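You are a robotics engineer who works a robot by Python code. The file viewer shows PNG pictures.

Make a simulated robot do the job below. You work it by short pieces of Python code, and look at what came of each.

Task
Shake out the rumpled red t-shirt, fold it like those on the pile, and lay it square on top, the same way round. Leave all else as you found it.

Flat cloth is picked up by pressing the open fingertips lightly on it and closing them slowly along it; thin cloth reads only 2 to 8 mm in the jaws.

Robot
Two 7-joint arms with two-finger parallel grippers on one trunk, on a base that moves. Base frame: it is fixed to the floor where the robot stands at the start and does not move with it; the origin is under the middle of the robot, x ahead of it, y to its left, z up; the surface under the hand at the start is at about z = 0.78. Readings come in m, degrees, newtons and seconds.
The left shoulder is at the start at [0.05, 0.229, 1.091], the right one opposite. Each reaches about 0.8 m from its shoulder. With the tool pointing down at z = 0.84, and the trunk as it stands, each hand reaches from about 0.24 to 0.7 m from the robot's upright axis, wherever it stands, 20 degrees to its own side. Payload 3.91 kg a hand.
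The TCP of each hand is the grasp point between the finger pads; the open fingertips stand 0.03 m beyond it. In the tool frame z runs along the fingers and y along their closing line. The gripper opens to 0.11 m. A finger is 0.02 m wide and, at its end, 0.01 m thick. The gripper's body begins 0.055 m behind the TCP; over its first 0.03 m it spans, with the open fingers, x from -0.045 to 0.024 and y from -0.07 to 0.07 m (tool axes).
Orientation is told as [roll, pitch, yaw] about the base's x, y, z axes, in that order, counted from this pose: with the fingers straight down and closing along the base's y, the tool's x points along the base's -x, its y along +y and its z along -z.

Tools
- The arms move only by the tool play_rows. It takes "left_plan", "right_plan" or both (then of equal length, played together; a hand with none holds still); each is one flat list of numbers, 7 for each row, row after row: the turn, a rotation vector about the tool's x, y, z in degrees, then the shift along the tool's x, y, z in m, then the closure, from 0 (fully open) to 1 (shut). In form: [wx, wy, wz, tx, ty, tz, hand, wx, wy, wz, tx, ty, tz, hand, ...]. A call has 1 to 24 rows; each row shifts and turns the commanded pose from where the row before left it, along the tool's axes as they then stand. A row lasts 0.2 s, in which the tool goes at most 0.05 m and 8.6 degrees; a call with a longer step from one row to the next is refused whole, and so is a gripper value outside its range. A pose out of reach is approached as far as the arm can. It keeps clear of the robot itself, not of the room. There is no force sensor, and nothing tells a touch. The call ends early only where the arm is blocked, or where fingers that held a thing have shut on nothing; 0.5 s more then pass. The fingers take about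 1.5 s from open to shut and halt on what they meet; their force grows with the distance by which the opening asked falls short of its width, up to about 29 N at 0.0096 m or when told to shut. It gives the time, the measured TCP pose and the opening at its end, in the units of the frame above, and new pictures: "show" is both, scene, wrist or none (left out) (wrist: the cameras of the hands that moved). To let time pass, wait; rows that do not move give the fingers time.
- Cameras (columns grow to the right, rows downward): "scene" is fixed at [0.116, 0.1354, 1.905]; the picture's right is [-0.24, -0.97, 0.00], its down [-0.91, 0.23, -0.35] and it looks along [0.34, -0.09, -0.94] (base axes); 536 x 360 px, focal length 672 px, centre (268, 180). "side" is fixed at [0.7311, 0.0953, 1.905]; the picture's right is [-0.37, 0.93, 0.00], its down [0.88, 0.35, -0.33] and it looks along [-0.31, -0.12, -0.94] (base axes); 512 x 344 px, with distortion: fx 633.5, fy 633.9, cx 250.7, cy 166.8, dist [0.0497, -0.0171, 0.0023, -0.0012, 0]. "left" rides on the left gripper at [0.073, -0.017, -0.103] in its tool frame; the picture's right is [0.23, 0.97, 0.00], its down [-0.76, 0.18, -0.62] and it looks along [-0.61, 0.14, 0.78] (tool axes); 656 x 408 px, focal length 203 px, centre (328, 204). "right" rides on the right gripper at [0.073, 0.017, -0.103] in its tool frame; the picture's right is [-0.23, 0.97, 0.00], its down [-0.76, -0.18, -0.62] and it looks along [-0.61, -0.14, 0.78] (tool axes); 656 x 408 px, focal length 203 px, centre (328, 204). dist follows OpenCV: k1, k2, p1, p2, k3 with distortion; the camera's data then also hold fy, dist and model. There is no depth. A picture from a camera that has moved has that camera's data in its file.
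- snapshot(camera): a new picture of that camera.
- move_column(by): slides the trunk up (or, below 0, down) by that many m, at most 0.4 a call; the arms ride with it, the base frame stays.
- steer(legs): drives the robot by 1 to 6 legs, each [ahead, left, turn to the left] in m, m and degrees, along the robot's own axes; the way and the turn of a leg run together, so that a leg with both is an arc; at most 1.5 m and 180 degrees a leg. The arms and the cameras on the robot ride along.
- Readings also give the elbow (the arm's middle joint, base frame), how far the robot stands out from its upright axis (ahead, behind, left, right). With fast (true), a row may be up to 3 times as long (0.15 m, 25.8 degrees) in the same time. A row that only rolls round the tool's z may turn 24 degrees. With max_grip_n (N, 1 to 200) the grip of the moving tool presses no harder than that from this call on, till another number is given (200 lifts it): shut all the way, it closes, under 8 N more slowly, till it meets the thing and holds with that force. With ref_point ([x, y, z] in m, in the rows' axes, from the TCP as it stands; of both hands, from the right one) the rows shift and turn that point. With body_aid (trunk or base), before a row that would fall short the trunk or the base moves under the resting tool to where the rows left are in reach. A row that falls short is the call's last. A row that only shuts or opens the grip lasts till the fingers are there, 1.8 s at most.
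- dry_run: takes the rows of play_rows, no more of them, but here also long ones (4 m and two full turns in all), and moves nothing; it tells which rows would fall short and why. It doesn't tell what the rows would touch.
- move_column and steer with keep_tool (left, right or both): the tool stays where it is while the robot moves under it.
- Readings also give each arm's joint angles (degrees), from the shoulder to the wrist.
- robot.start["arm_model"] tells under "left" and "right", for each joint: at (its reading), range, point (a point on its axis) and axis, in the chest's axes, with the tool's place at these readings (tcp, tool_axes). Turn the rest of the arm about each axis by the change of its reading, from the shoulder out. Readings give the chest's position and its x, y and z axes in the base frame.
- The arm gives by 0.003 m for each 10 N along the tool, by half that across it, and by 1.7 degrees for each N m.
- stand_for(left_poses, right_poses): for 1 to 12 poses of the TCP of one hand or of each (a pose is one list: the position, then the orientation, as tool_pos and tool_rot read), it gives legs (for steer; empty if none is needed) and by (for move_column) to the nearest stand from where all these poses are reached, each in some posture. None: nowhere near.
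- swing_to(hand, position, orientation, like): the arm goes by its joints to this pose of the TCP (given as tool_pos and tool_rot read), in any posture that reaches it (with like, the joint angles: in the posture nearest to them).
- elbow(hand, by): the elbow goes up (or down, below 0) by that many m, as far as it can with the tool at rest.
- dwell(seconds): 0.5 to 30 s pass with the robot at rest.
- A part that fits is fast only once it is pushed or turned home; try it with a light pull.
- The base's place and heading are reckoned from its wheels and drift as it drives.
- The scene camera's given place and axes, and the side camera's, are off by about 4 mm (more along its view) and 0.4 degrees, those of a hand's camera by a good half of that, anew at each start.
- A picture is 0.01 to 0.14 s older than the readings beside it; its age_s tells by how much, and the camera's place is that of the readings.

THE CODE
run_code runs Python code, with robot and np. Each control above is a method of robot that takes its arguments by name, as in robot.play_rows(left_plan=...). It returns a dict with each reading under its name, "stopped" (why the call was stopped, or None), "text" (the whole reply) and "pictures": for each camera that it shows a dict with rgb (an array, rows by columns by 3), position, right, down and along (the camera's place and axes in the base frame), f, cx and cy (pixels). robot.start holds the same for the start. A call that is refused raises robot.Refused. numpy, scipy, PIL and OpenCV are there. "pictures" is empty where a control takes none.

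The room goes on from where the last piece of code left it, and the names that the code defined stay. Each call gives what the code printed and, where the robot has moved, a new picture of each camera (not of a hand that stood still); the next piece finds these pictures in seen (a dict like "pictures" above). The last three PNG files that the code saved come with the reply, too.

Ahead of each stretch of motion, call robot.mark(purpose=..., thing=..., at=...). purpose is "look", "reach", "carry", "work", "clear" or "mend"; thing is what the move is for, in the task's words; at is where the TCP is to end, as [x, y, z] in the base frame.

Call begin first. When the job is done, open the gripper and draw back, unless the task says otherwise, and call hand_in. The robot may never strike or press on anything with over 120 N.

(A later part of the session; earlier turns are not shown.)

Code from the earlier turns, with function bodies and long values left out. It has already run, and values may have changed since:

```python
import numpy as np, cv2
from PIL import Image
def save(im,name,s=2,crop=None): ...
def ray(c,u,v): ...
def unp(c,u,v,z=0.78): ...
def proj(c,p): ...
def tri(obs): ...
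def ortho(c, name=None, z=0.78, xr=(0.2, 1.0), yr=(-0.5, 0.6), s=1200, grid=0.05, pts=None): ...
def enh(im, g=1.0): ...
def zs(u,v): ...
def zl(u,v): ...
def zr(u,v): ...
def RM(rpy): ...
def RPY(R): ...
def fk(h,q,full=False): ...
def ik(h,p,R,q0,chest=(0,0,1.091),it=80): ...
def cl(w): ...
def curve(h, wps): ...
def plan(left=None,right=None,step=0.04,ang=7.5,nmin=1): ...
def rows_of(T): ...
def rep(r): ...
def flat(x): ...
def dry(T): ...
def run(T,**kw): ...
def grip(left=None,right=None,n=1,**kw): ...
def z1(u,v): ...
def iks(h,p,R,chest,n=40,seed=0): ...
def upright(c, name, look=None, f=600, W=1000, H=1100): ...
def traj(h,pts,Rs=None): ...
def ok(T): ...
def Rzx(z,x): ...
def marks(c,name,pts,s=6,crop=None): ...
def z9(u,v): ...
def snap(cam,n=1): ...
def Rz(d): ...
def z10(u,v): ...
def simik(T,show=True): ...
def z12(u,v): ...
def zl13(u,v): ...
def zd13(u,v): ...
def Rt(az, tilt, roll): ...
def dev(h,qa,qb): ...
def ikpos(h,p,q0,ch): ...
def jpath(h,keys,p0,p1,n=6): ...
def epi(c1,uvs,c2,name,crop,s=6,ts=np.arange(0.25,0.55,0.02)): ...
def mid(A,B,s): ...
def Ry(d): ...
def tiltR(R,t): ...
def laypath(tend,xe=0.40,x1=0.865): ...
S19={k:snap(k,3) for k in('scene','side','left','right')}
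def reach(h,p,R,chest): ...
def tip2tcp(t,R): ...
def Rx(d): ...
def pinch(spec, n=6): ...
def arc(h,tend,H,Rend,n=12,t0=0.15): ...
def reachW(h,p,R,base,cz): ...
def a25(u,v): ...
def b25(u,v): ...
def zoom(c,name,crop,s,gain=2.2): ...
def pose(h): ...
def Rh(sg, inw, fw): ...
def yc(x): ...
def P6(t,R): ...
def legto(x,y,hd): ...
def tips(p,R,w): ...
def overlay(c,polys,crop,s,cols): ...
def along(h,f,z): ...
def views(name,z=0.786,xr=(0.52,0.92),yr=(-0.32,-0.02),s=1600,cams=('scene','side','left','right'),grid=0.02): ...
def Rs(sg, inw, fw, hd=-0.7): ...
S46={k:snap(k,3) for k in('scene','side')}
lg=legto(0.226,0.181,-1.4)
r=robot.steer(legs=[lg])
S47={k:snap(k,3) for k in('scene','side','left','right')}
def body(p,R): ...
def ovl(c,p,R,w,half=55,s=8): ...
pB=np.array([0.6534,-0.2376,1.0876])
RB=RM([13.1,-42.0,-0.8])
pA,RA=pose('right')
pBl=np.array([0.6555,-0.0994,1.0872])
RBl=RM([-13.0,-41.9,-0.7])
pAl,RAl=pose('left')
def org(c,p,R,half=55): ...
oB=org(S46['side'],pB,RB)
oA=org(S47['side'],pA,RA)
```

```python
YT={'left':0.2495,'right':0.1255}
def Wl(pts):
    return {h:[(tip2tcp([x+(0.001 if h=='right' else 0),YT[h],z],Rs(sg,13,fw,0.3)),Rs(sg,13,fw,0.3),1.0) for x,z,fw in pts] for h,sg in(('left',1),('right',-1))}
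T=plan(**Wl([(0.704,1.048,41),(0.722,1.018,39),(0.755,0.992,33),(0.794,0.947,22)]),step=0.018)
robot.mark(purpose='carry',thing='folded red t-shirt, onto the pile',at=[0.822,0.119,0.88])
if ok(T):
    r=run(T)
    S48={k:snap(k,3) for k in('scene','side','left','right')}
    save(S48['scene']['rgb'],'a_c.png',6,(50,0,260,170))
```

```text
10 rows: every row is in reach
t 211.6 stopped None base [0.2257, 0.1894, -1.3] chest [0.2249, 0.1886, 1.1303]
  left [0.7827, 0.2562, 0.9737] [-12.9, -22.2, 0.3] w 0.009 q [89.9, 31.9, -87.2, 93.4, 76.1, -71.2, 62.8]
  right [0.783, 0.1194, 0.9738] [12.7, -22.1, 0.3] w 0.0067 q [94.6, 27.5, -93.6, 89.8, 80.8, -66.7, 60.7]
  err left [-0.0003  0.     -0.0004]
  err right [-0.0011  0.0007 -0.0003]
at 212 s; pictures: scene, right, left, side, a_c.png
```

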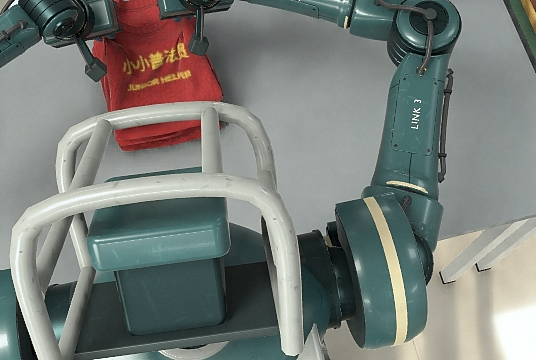

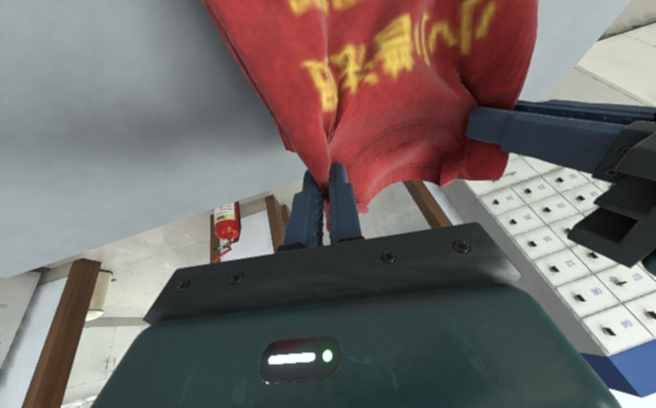

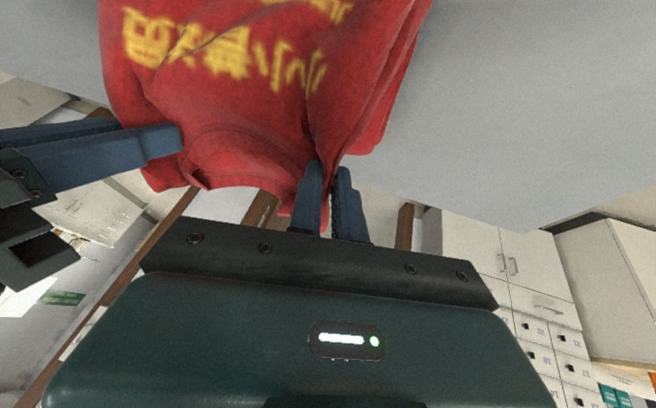

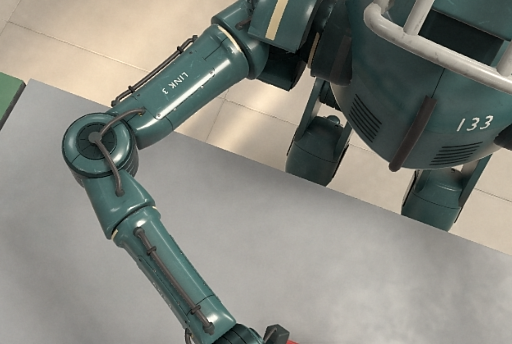

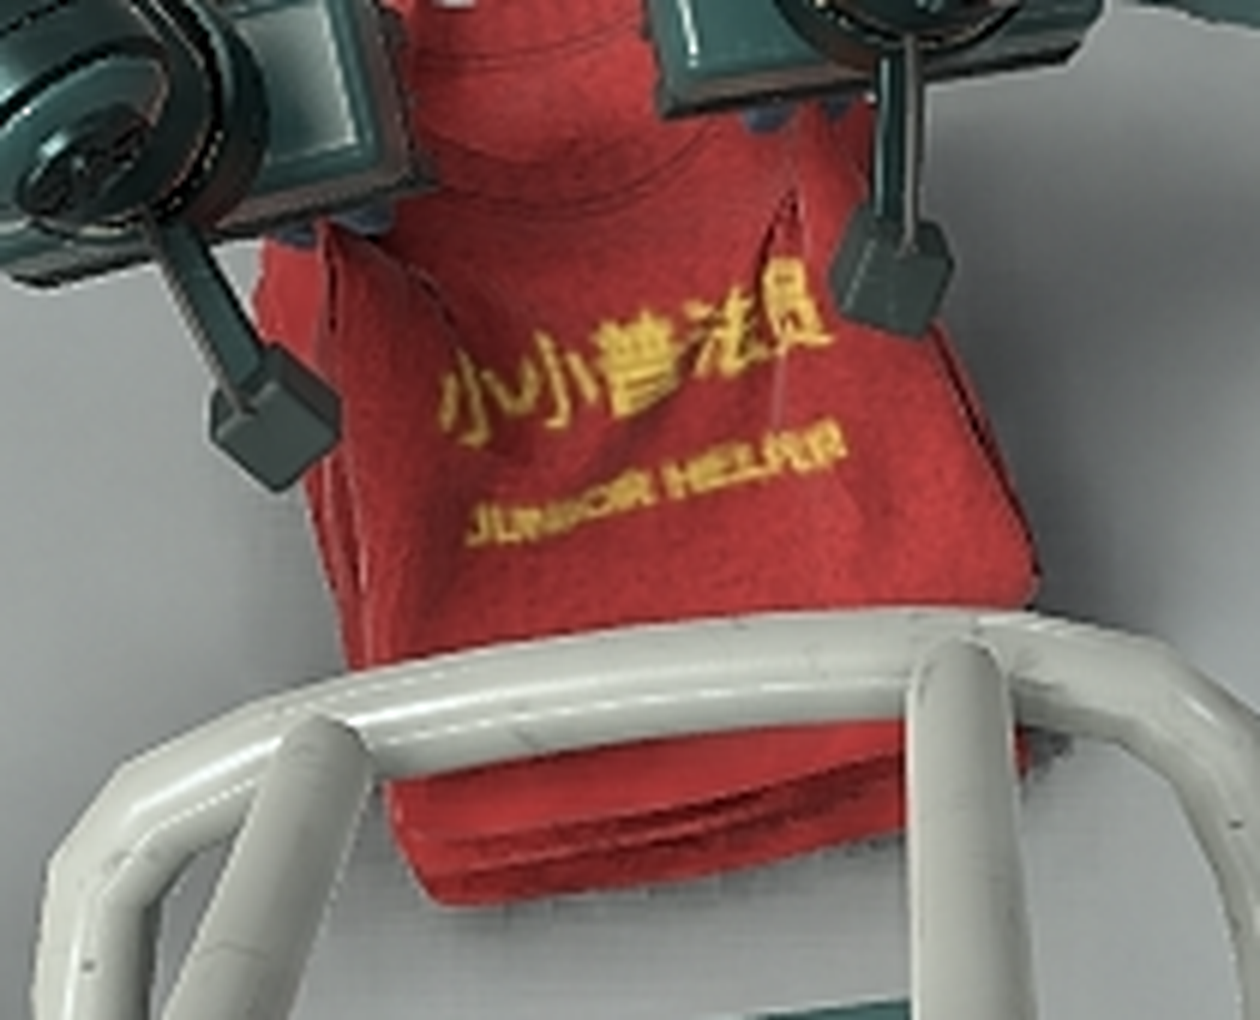

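```python
c=S48['scene']
for z in(0.84,0.85,0.86,0.87):print(z,unp(c,222.3,99.5,z).round(4),'bar near side',unp(c,140,125,z).round(4),unp(c,190,120,z).round(4))
A=ortho(c,None,z=0.85,xr=(0.58,0.92),yr=(0.04,0.32),s=2600,grid=0.02)
B=ortho(S19['scene'],None,z=0.835,xr=(0.58,0.92),yr=(0.04,0.32),s=2600,grid=0.02)
Image.fromarray(np.hstack([np.array(A),np.array(B)])).save('a_o.png')
A=ortho(S48['left'],None,z=0.83,xr=(0.66,0.92),yr=(0.04,0.34),s=2600,grid=0.02)
B=ortho(S48['right'],None,z=0.83,xr=(0.66,0.92),yr=(0.04,0.34),s=2600,grid=0.02)
Image.fromarray(np.hstack([np.array(A),np.array(B)])).save('a_p.png')
save(S48['side']['rgb'],'a_s.png',8,(220,300,340,344))
```

```text
0.84 [0.6777 0.0727 0.84  ] bar near side [0.664  0.2235 0.84  ] [0.6522 0.1366 0.84  ]
0.85 [0.6725 0.0733 0.85  ] bar near side [0.6588 0.2227 0.85  ] [0.6471 0.1366 0.85  ]
0.86 [0.6672 0.0739 0.86  ] bar near side [0.6537 0.2219 0.86  ] [0.6421 0.1366 0.86  ]
0.87 [0.6619 0.0744 0.87  ] bar near side [0.6485 0.2211 0.87  ] [0.6371 0.1366 0.87  ]
at 212 s; pictures: a_o.png, a_p.png, a_s.png
```

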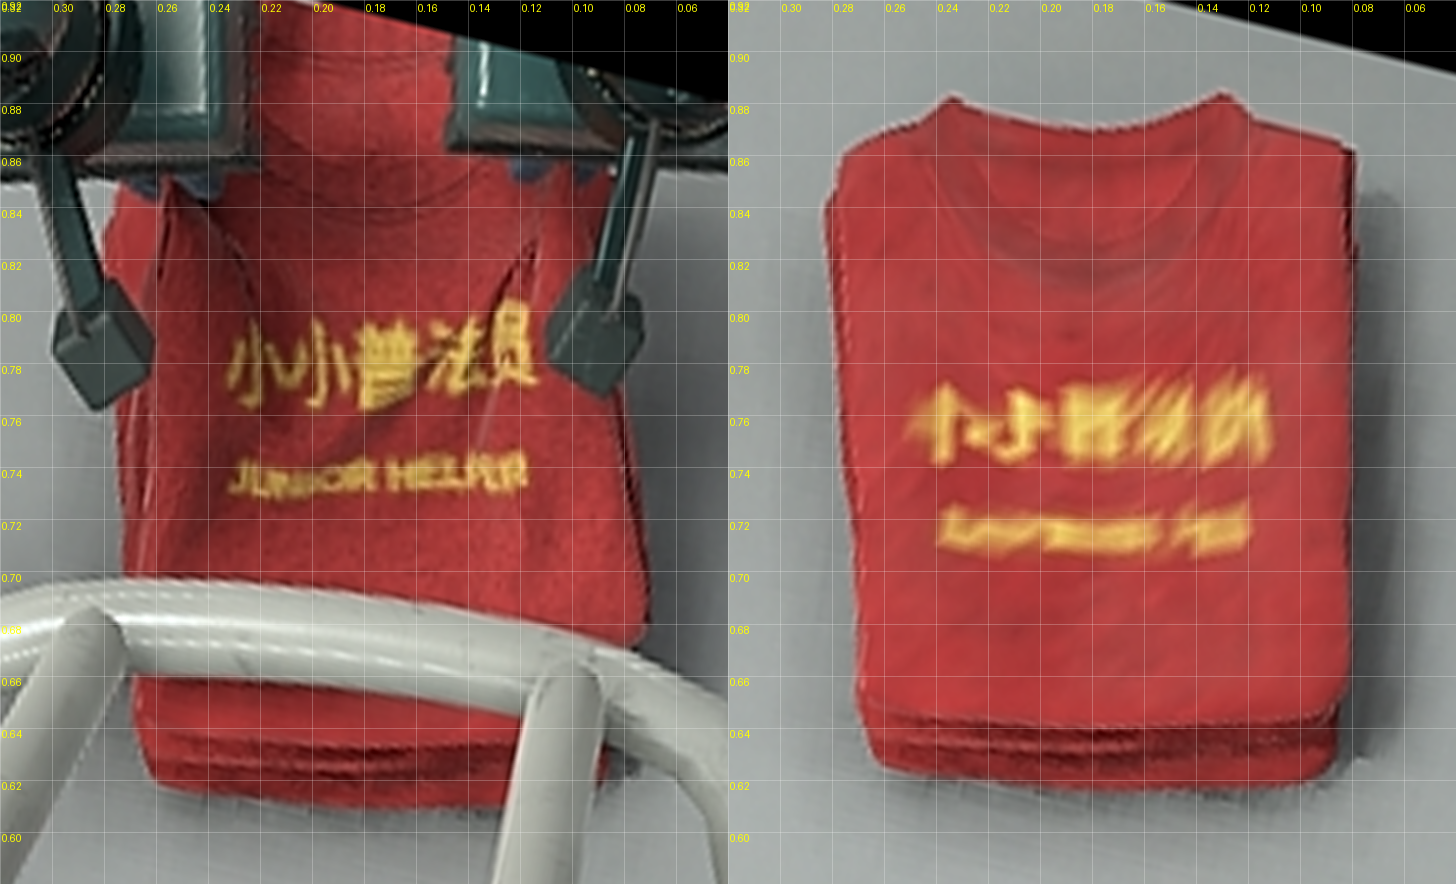

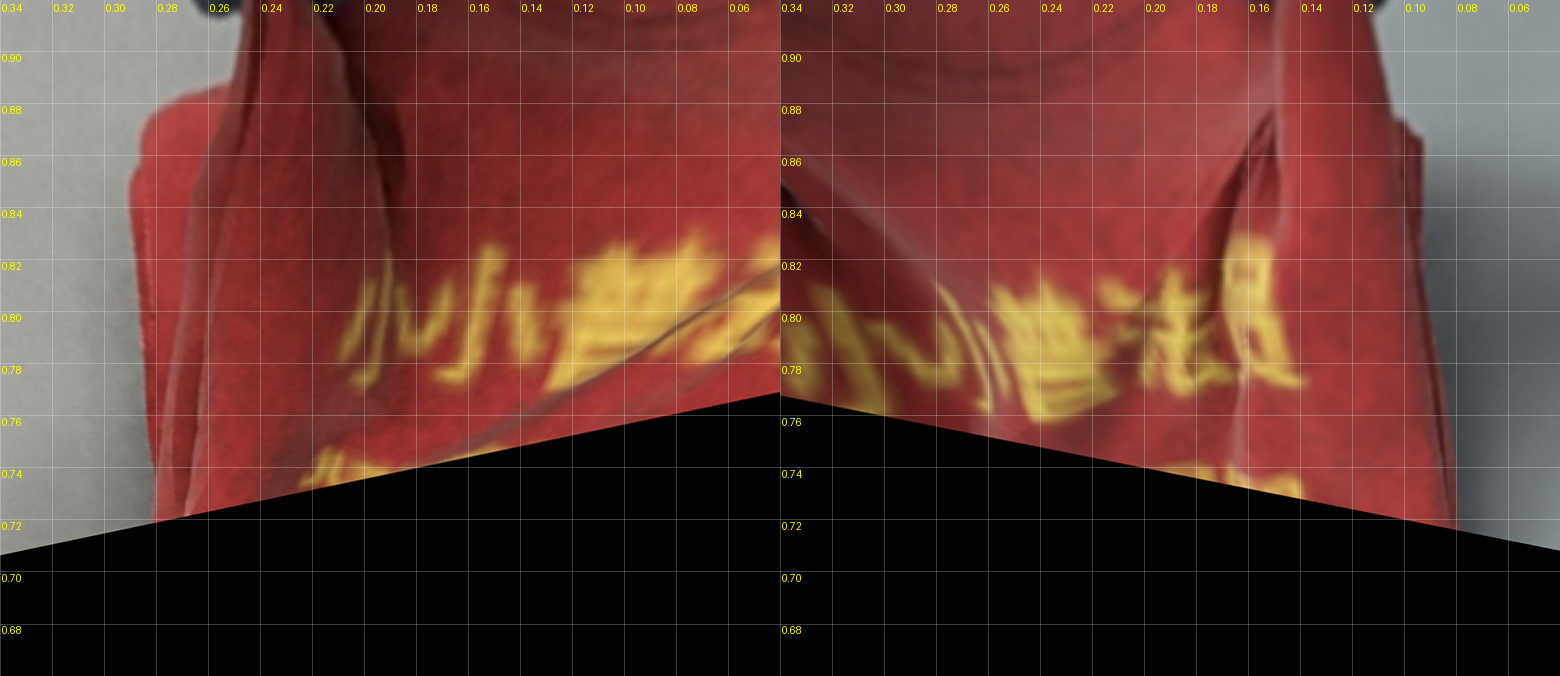

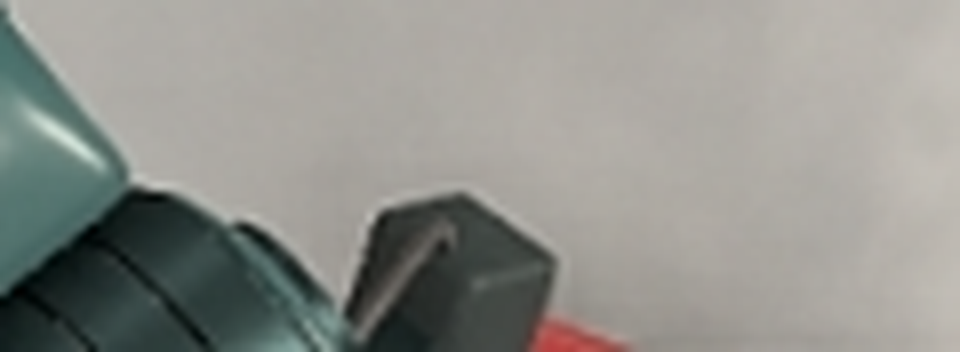

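```python
from scipy.optimize import minimize
def rod(L,ell,clamp,zh,n=20,th0=None,Fx=0.0):
    # angles from straight down, + toward the robot; hand at height zh over the floor
    ds=L/n
    def pts(th):return -np.cumsum(np.sin(th))*ds,zh-np.cumsum(np.cos(th))*ds
    def E(th):
        x,z=pts(th);d=np.diff(np.r_[np.radians(clamp),th]);w=np.r_[2,np.ones(n-1)]
        return 1e3*(0.5*ell**3*np.sum(w*d*d)/ds+np.sum((z+np.r_[zh,z[:-1]])/2)*ds+2000*np.sum(np.minimum(z,0)**2)*ds+Fx*x[-1])
    th=np.radians(np.linspace(clamp,70 if zh<L*0.9 else 10,n)) if th0 is None else th0
    s=minimize(E,th,method='BFGS');x,z=pts(s.x);return x,z,s.x
for ell in(0.05,0.07,0.09,0.11):
    x,z,_=rod(0.19,ell,48,0.4);print('ell',ell,'hang',round(x[-1],3),round(z[-1]-0.4,3))
for ell in(0.07,0.09):
  print(ell,'free hang by fw',[(fw,)+tuple(np.round([a[-1] for a in rod(0.188,ell,90-fw,0.4)[:2]],3)-[0,0.4]) for fw in(40,30,20,10)])
  for zh,fw in((0.17,22),(0.155,22),(0.135,22),(0.105,22),(0.08,16),(0.05,10),(0.02,3)):
    print(zh,fw,[round(-rod(0.185,ell,90-fw,zh,Fx=F)[0][-1],3) for F in(-0.03,0,0.03,0.06)])
```

```text
ell 0.05 hang -0.025 -0.185
ell 0.07 hang -0.047 -0.181
ell 0.09 hang -0.073 -0.173
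ell 0.11 hang -0.094 -0.164
0.07 free hang by fw [(40, np.float64(-0.05), np.float64(-0.17800000000000002)), (30, np.float64(-0.059), np.float64(-0.17300000000000001)), (20, np.float64(-0.068), np.float64(-0.168)), (10, np.float64(-0.077), np.float64(-0.16200000000000003))]
0.17 22 [np.float64(0.012), np.float64(0.067), np.float64(0.112), np.float64(0.138)]
0.155 22 [np.float64(0.086), np.float64(0.093), np.float64(0.112), np.float64(0.138)]
0.135 22 [np.float64(0.122), np.float64(0.123), np.float64(0.124), np.float64(0.138)]
0.105 22 [np.float64(0.149), np.float64(0.15), np.float64(0.15), np.float64(0.151)]
0.08 16 [np.float64(0.163), np.float64(0.164), np.float64(0.164), np.float64(0.165)]
0.05 10 [np.float64(0.175), np.float64(0.175), np.float64(0.176), np.float64(0.176)]
0.02 3 [np.float64(0.183), np.float64(0.183), np.float64(0.183), np.float64(0.183)]
0.09 free hang by fw [(40, np.float64(-0.076), np.float64(-0.169)), (30, np.float64(-0.09), np.float64(-0.16100000000000003)), (20, np.float64(-0.104), np.float64(-0.15200000000000002)), (10, np.float64(-0.117), np.float64(-0.14))]
0.17 22 [np.float64(0.063), np.float64(0.102), np.float64(0.13), np.float64(0.147)]
0.155 22 [np.float64(0.087), np.float64(0.102), np.float64(0.13), np.float64(0.147)]
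0.135 22 [np.float64(0.121), np.float64(0.123), np.float64(0.13), np.float64(0.147)]
0.105 22 [np.float64(0.15), np.float64(0.151), np.float64(0.151), np.float64(0.152)]
0.08 16 [np.float64(0.165), np.float64(0.166), np.float64(0.166), np.float64(0.166)]
0.05 10 [np.float64(0.177), np.float64(0.177), np.float64(0.177), np.float64(0.177)]
0.02 3 [np.float64(0.183), np.float64(0.183), np.float64(0.183), np.float64(0.183)]
at 212 s; pictures: none, as the robot has not moved
```

```python
YT={'left':0.2535,'right':0.1295}
T=plan(**Wl([(0.765,0.99,32),(0.738,1.024,39),(0.714,1.026,40)]),step=0.018)
robot.mark(purpose='mend',thing='folded red t-shirt: fold back to the near edge of the pile',at=[0.695,0.123,1.048])
if ok(T):
    r=run(T)
    S49={k:snap(k,3) for k in('scene','side','left','right')}
    A=ortho(S49['scene'],None,z=0.85,xr=(0.58,0.80),yr=(0.04,0.32),s=3200,grid=0.02)
    B=ortho(S48['scene'],None,z=0.85,xr=(0.58,0.80),yr=(0.04,0.32),s=3200,grid=0.02)
    Image.fromarray(np.hstack([np.array(A),np.array(B)])).save('a_o.png')
```

```text
7 rows: every row is in reach
t 213.7 stopped None base [0.2258, 0.1894, -1.3] chest [0.2251, 0.1882, 1.1313]
  left [0.696, 0.2609, 1.0491] [-13.2, -39.4, 0.5] w 0.009 q [97.2, 41.1, -85.4, 123.6, 62.0, -77.5, 83.0]
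  right [0.6977, 0.1214, 1.0489] [13.5, -39.7, -0.1] w 0.0067 q [103.8, 36.6, -93.0, 120.5, 64.0, -70.7, 84.3]
  err left [0.0008 0.0007 0.0007]
  err right [ 0.0015 -0.0013  0.0005]
at 215 s; pictures: scene, right, left, side, a_o.png
```

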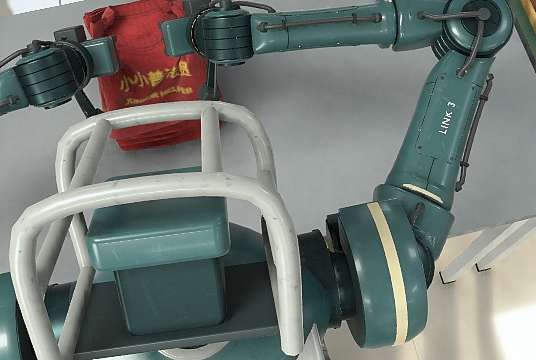

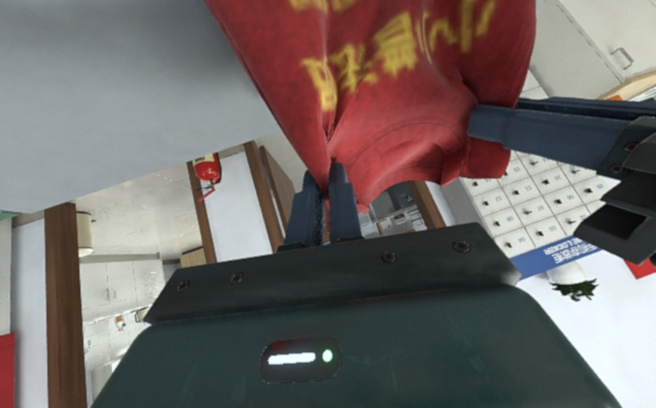

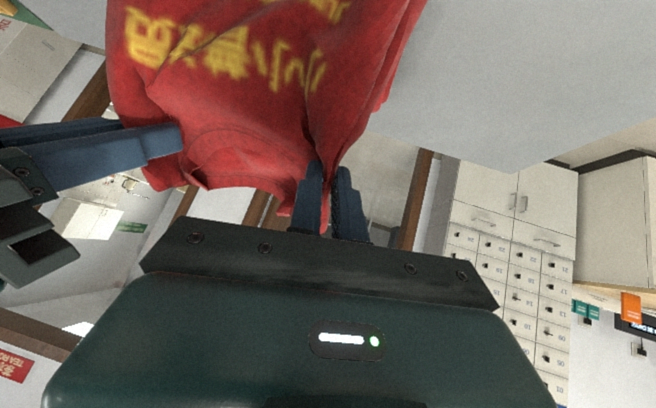

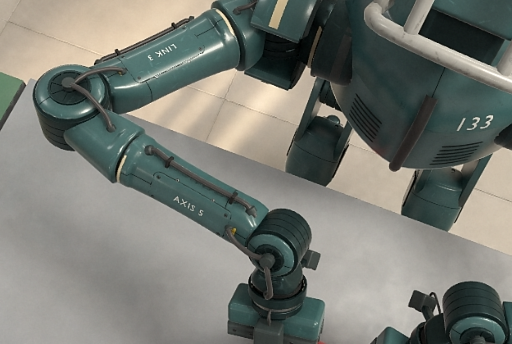

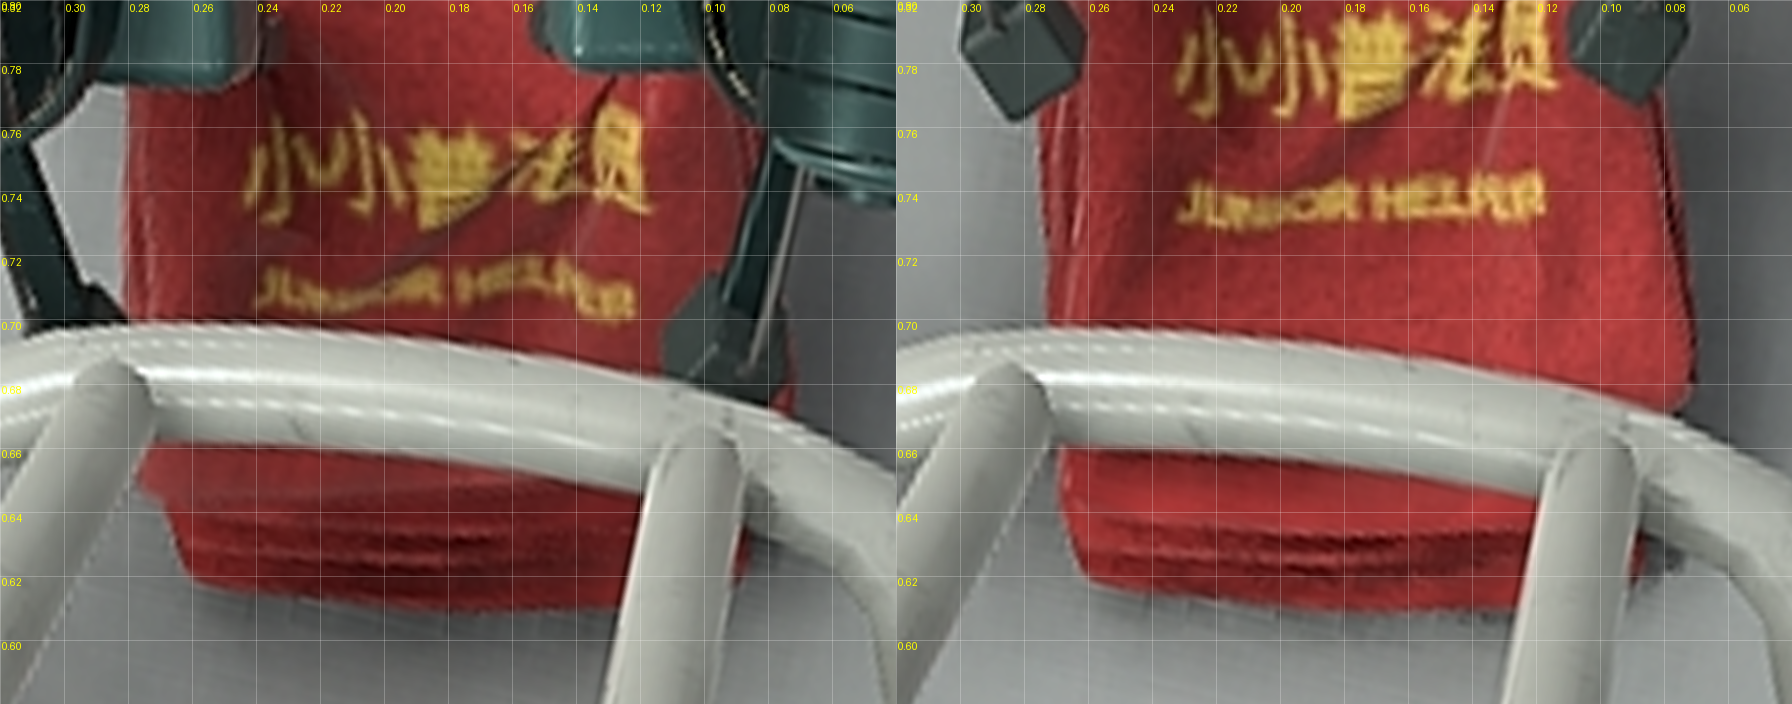

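```python
T=plan(**Wl([(0.711,1.008,40),(0.722,0.994,37),(0.748,0.972,31),(0.776,0.944,23),(0.797,0.917,16),(0.812,0.888,8)]),step=0.015)
robot.mark(purpose='carry',thing='folded red t-shirt, onto the pile',at=[0.822,0.123,0.88])
if ok(T):
    r=run(T)
    S50={k:snap(k,3) for k in('scene','side','left','right')}
    A=ortho(S50['scene'],None,z=0.85,xr=(0.58,0.92),yr=(0.04,0.32),s=2600,grid=0.02)
    B=ortho(S19['scene'],None,z=0.835,xr=(0.58,0.92),yr=(0.04,0.32),s=2600,grid=0.02)
    Image.fromarray(np.hstack([np.array(A),np.array(B)])).save('a_o.png')
    A=ortho(S50['left'],None,z=0.835,xr=(0.66,0.92),yr=(0.04,0.34),s=2600,grid=0.02)
    B=ortho(S50['right'],None,z=0.835,xr=(0.66,0.92),yr=(0.04,0.34),s=2600,grid=0.02)
    Image.fromarray(np.hstack([np.array(A),np.array(B)])).save('a_p.png')
```

```text
13 rows: every row is in reach
t 219.0 stopped None base [0.2258, 0.1894, -1.3] chest [0.225, 0.1883, 1.1311]
  left [0.8077, 0.2596, 0.9173] [-12.9, -8.5, 0.2] w 0.009 q [84.6, 24.5, -86.8, 73.3, 86.9, -74.2, 49.1]
  right [0.8105, 0.1224, 0.9177] [13.1, -8.1, 0.5] w 0.0067 q [88.2, 18.2, -92.8, 67.0, 93.0, -71.2, 45.3]
  err left [-0.0002 -0.0006  0.0004]
  err right [ 0.0015 -0.0003  0.0008]
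at 219 s; pictures: scene, right, left, side, a_o.png, a_p.png
```

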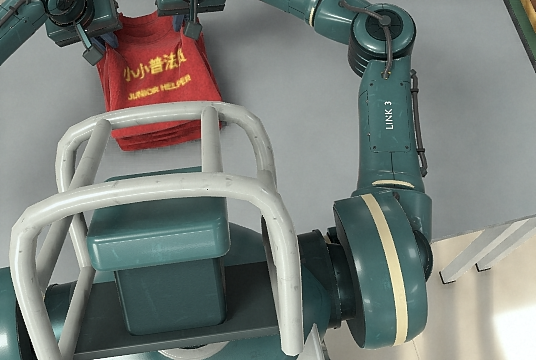

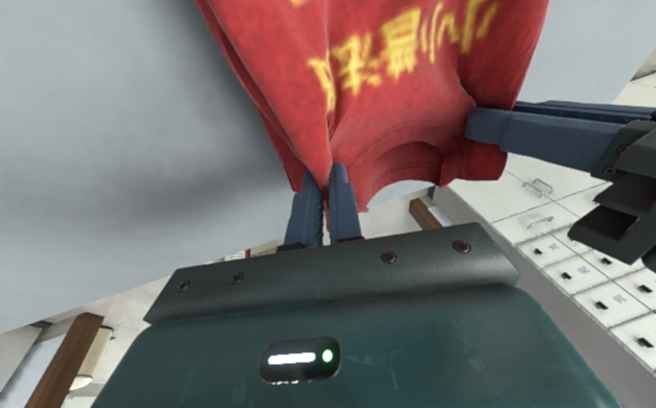

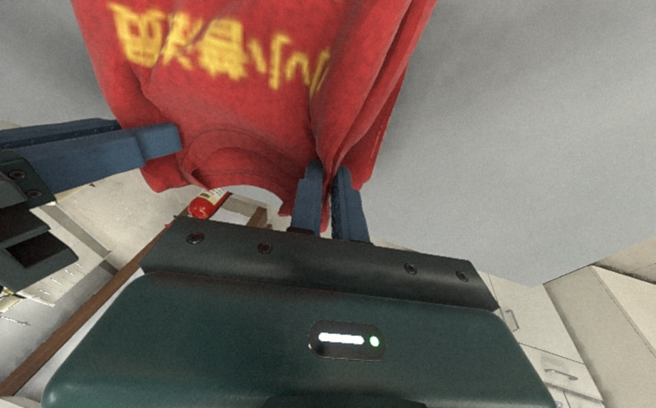

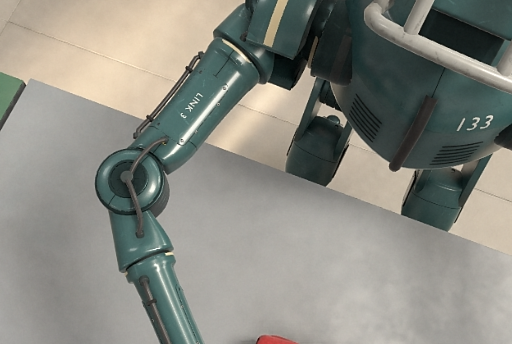

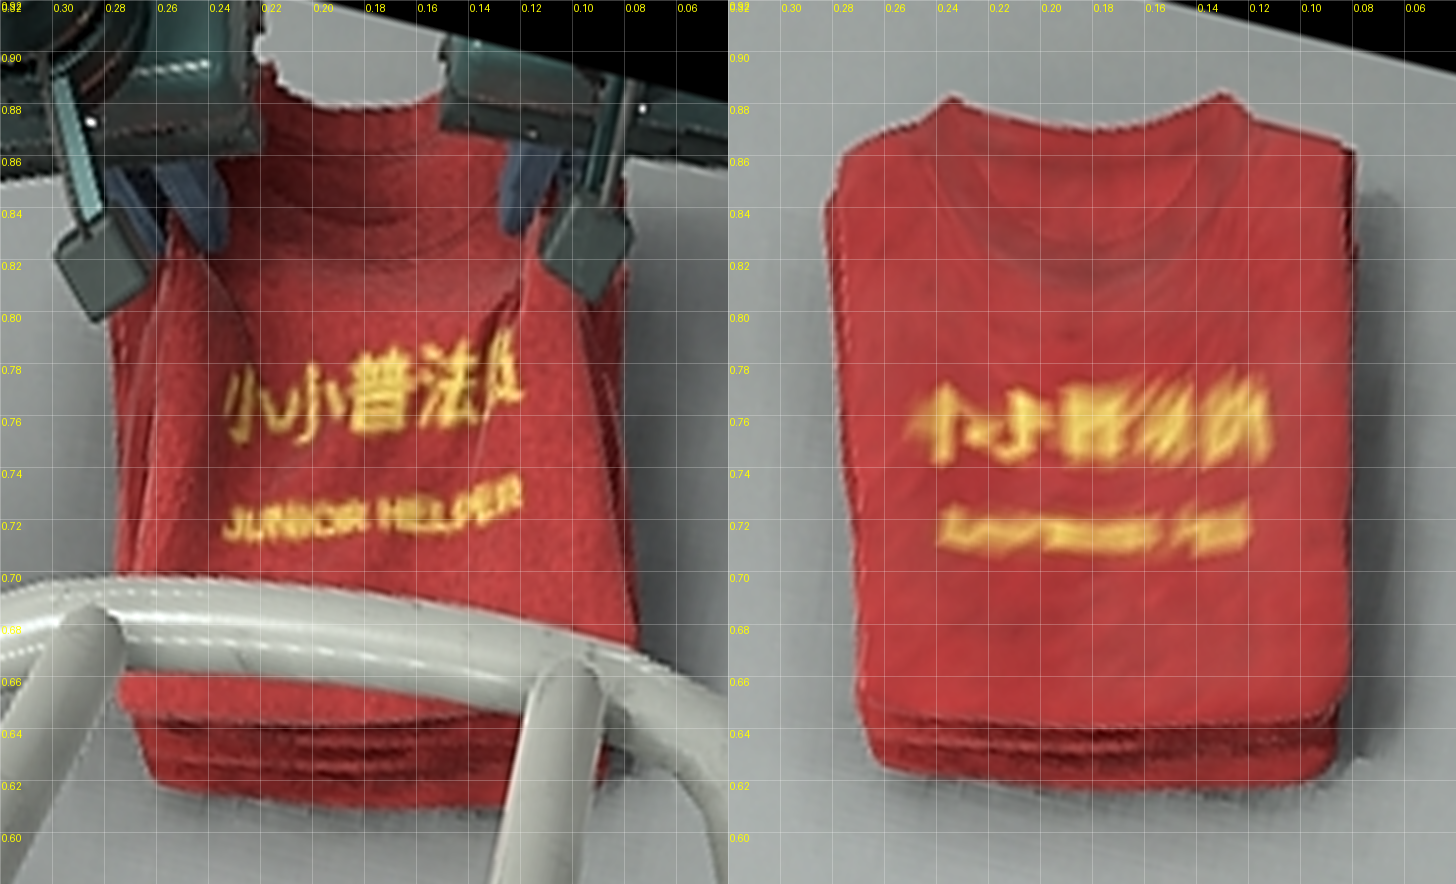

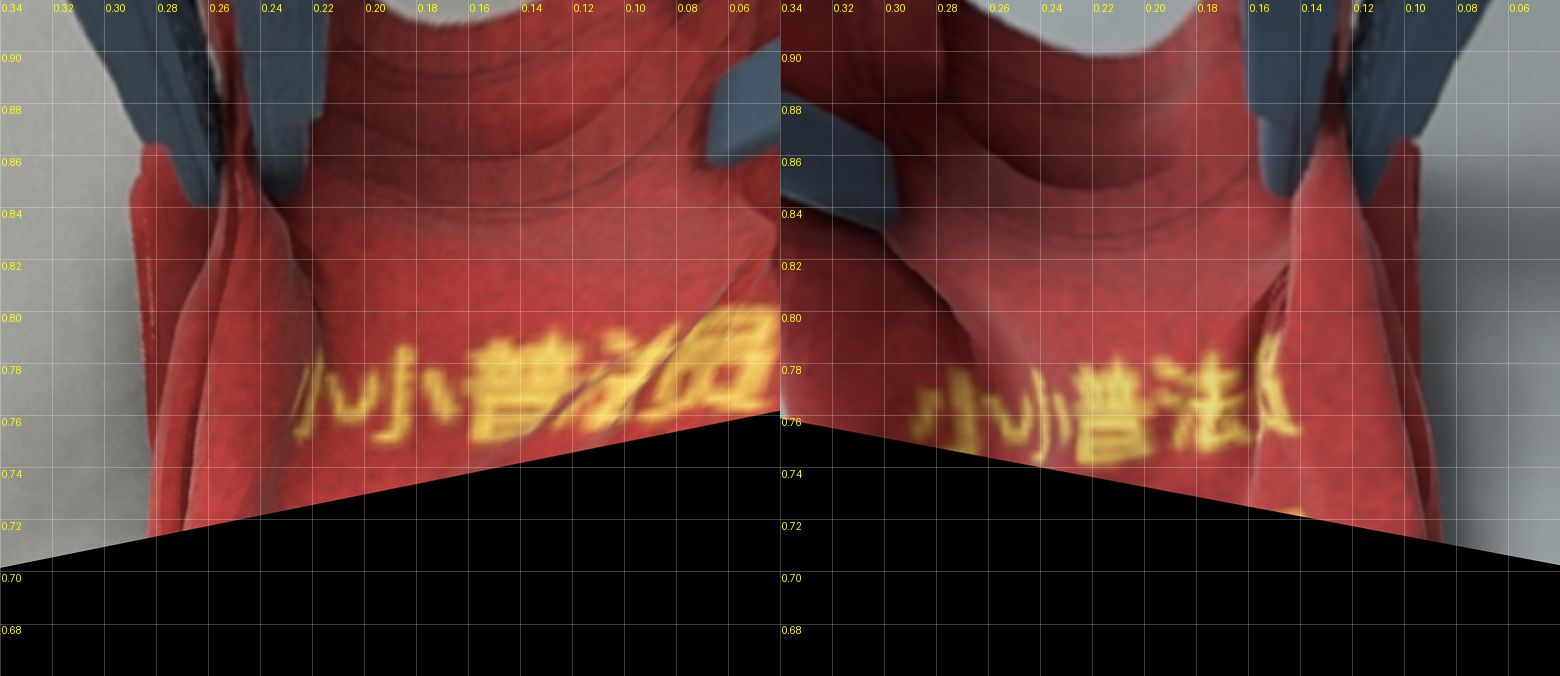

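```python
T=plan(**Wl([(0.818,0.868,3),(0.820,0.853,0)]),step=0.012)
if ok(T):
    r=run(T)
    robot.mark(purpose='clear',thing='folded red t-shirt on the pile',at=[0.821,0.099,0.883])
    W={h:[(tip2tcp([0.8205,YT[h]+sg*0.0235,0.853],Rs(sg,13,0,0.3)),Rs(sg,13,0,0.3),cl(0.056))] for h,sg in(('left',1),('right',-1))}
    T=plan(**W,step=0.005)
    if ok(T):
        r=run(T)
        S51={k:snap(k,3) for k in('scene','side','left','right')}
        Image.fromarray(np.hstack([overlay(S51[k],[],(200,40,460,250),4,[]) for k in('left','right')])).save('a_t.png')
        A=ortho(S51['scene'],None,z=0.853,xr=(0.58,0.92),yr=(0.04,0.32),s=2600,grid=0.02)
        B=ortho(S19['scene'],None,z=0.835,xr=(0.58,0.92),yr=(0.04,0.32),s=2600,grid=0.02)
        Image.fromarray(np.hstack([np.array(A),np.array(B)])).save('a_o.png')
```

```text
4 rows: every row is in reach
t 220.4 stopped None base [0.2257, 0.1894, -1.3] chest [0.2246, 0.1883, 1.1312]
  left [0.8195, 0.2607, 0.8841] [-13.2, 0.0, 0.0] w 0.009 q [81.3, 17.9, -85.5, 57.4, 92.3, -78.4, 39.6]
  right [0.8208, 0.123, 0.8826] [12.6, 0.0, 0.2] w 0.0067 q [84.0, 10.7, -91.5, 50.2, 97.4, -76.6, 36.2]
  err left [-0.0005  0.0005  0.0019]
  err right [-0.0002  0.0002  0.0004]
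5 rows: every row is in reach
t 222.0 stopped None base [0.2258, 0.1895, -1.3] chest [0.2248, 0.1887, 1.1329]
  left [0.8208, 0.2839, 0.8804] [-12.9, 0.0, 0.3] w 0.056 q [81.5, 20.9, -87.1, 58.7, 93.5, -77.6, 38.2]
  right [0.8201, 0.0996, 0.8816] [13.4, -0.1, 0.3] w 0.0557 q [84.2, 14.7, -92.6, 53.1, 98.9, -75.5, 34.9]
  err left [ 0.0003  0.0002 -0.0018]
  err right [-0.0004  0.0003 -0.0006]
at 222 s; pictures: scene, right, left, side, a_o.png
```

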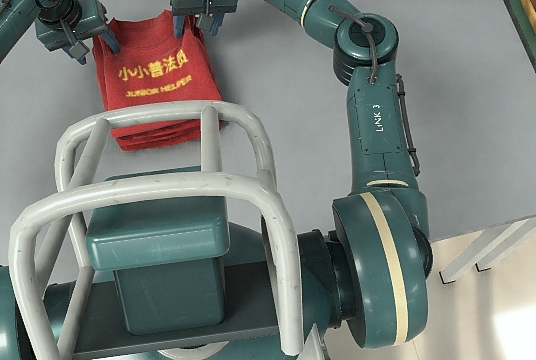

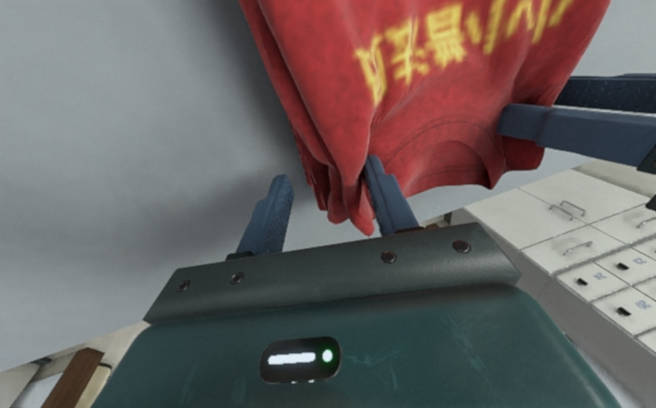

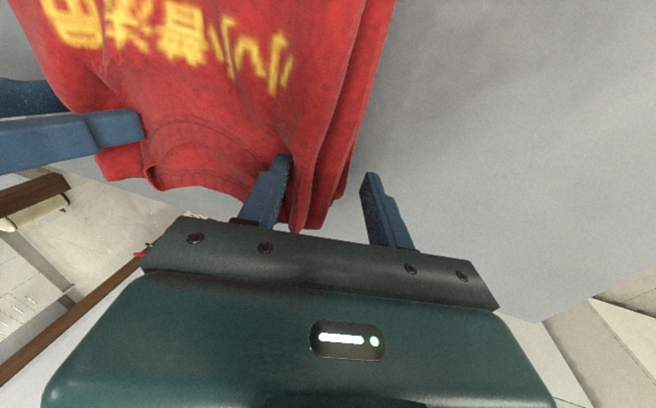

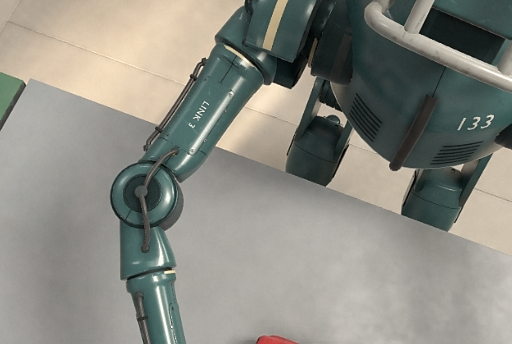

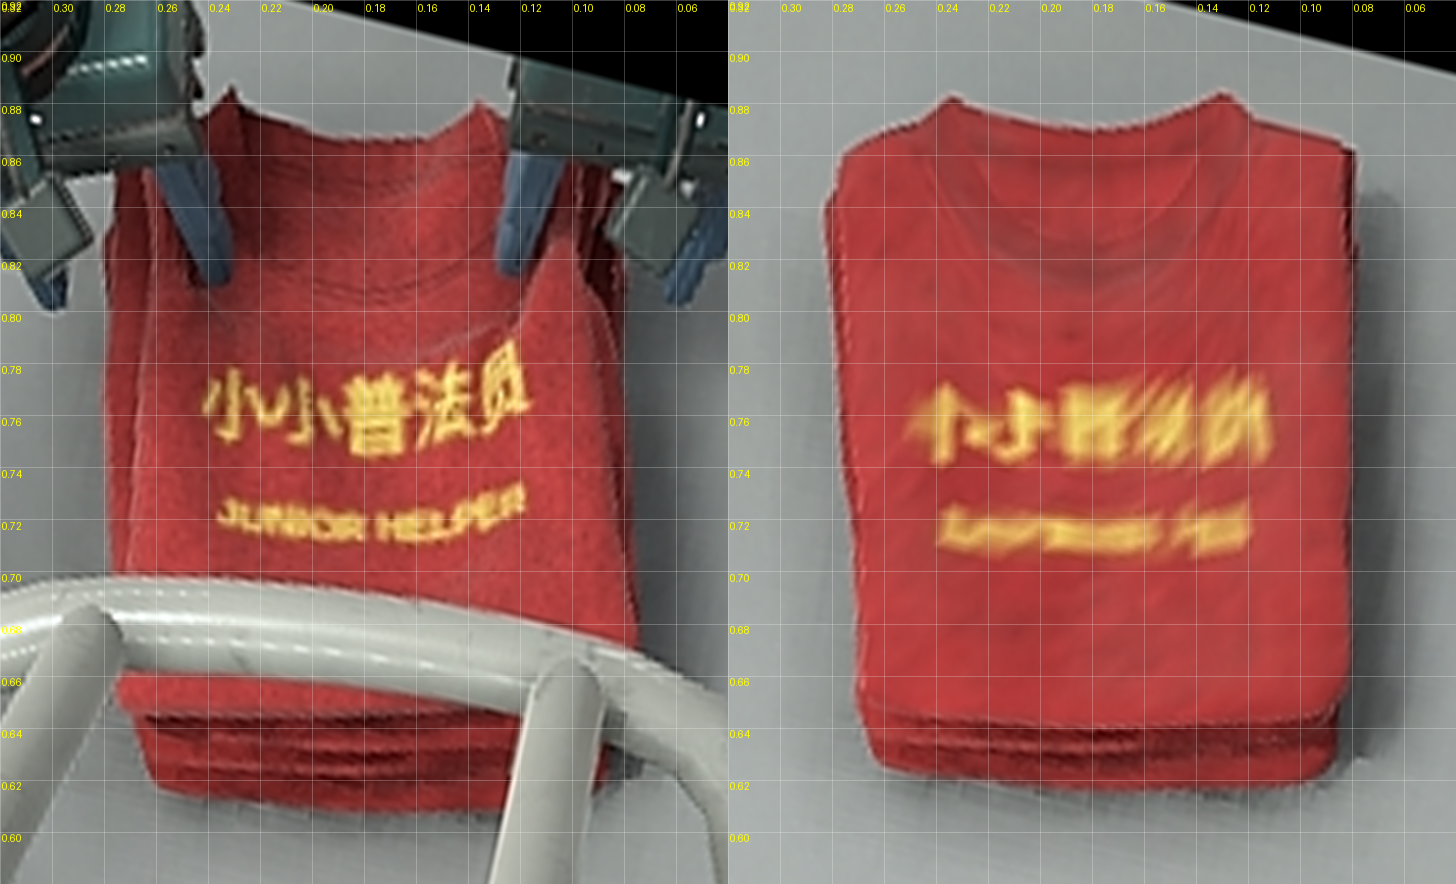

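```python
save(S51['left']['rgb'],'a_l.png',5,(200,40,440,250))
save(S51['right']['rgb'],'a_r.png',5,(220,40,460,250))
```

```text
at 222 s; pictures: a_l.png, a_r.png
```

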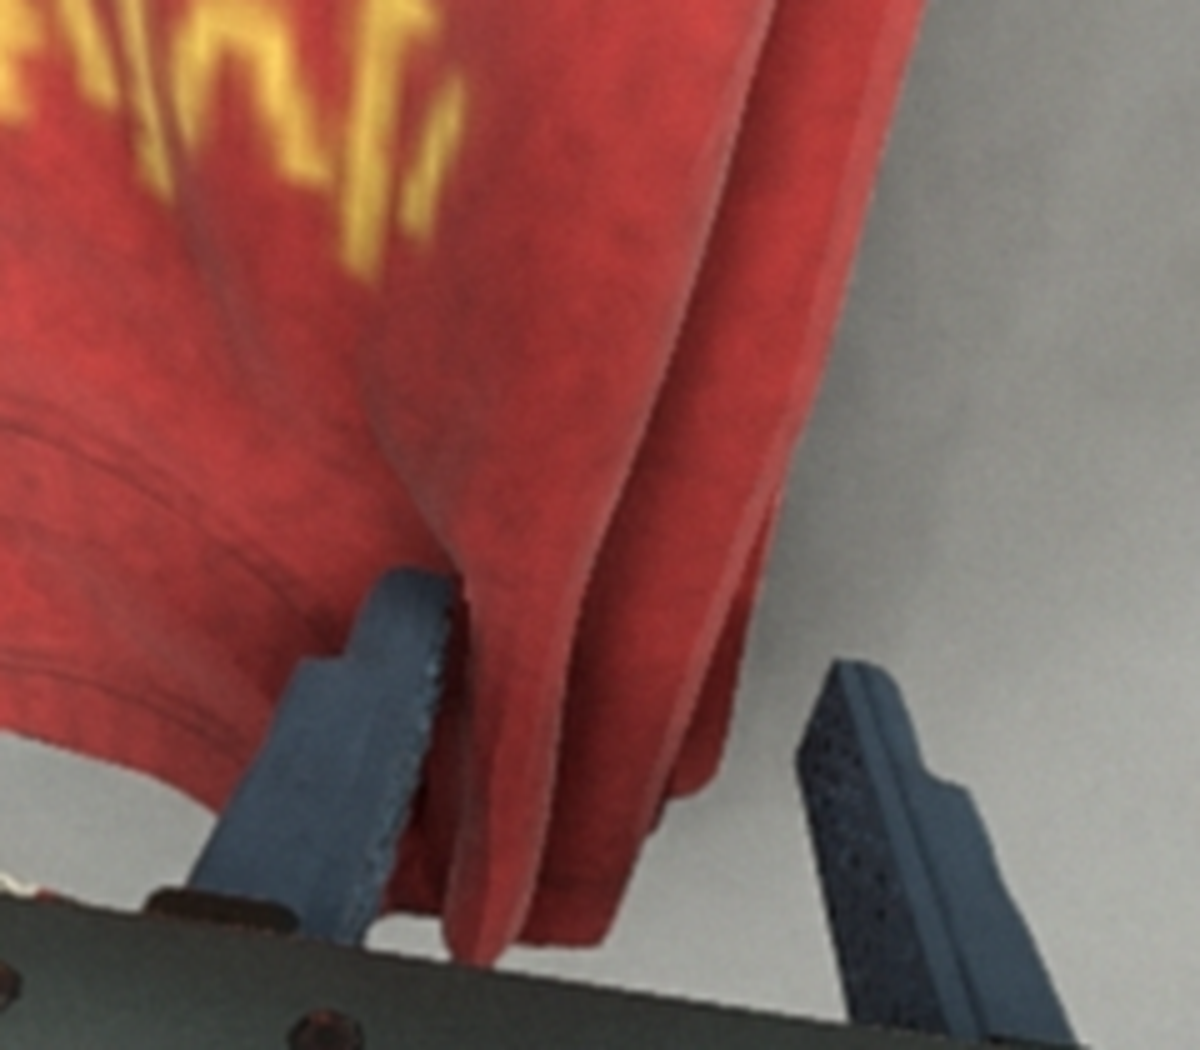

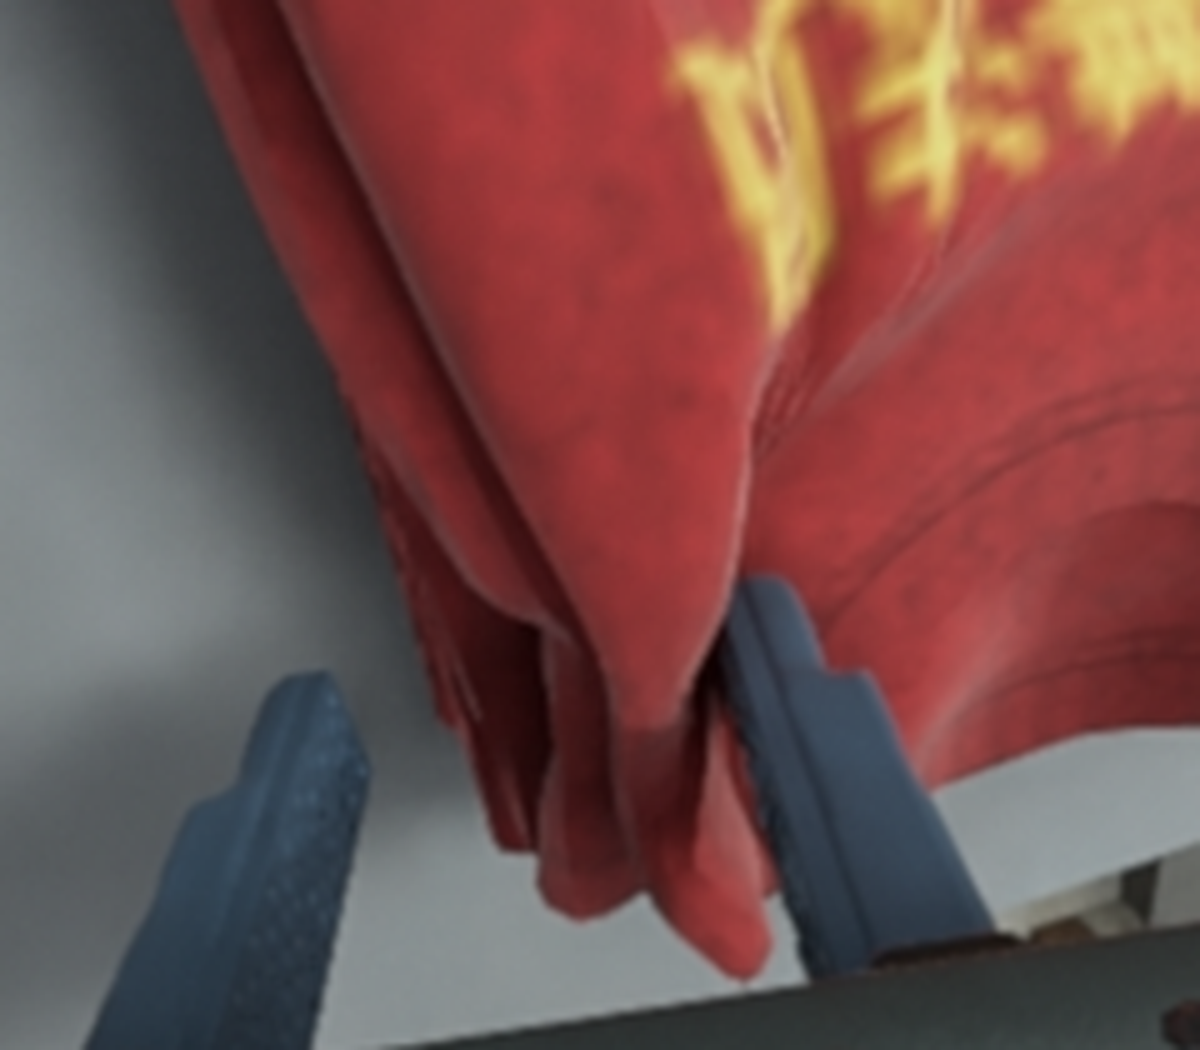

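```python
W={}
for h,sg in(('left',1),('right',-1)):
    R=Rs(sg,13,0,0.3);y0=YT[h]+sg*0.0235;dz=0.001 if h=='left' else -0.001
    W[h]=[(tip2tcp([0.8205,y0+sg*dy,z+dz],R),R,cl(0.056)) for dy,z in((0.006,0.8595),(0.025,0.860),(0.05,0.860),(0.062,0.885))]
T=plan(**W,step=0.008)
robot.mark(purpose='clear',thing='folded red t-shirt on the pile: stroke its edges flat and draw back',at=[0.82,0.037,0.914])
if ok(T):
    r=run(T)
    S52={k:snap(k,3) for k in('scene','side','left','right')}
    save(S52['left']['rgb'],'a_l.png',4,(0,0,400,260))
    save(S52['right']['rgb'],'a_r.png',4,(256,0,656,260))
    A=ortho(S52['scene'],None,z=0.856,xr=(0.58,0.92),yr=(0.04,0.32),s=2600,grid=0.02)
    B=ortho(S19['scene'],None,z=0.835,xr=(0.58,0.92),yr=(0.04,0.32),s=2600,grid=0.02)
    Image.fromarray(np.hstack([np.array(A),np.array(B)])).save('a_o.png')
```

```text
11 rows: every row is in reach
t 224.7 stopped None base [0.2258, 0.1894, -1.3] chest [0.2249, 0.1886, 1.1329]
  left [0.8197, 0.3449, 0.9152] [-12.9, 0.0, 0.4] w 0.056 q [83.6, 29.4, -84.2, 63.3, 94.4, -82.4, 34.7]
  right [0.8211, 0.0374, 0.9138] [12.9, 0.0, 0.3] w 0.0557 q [86.5, 22.9, -90.0, 57.3, 99.0, -80.2, 31.5]
  err left [-0.0008 -0.0008 -0.    ]
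  err right [0.0006 0.0001 0.0006]
at 225 s; pictures: scene, right, left, side, a_l.png, a_r.png, a_o.png
```

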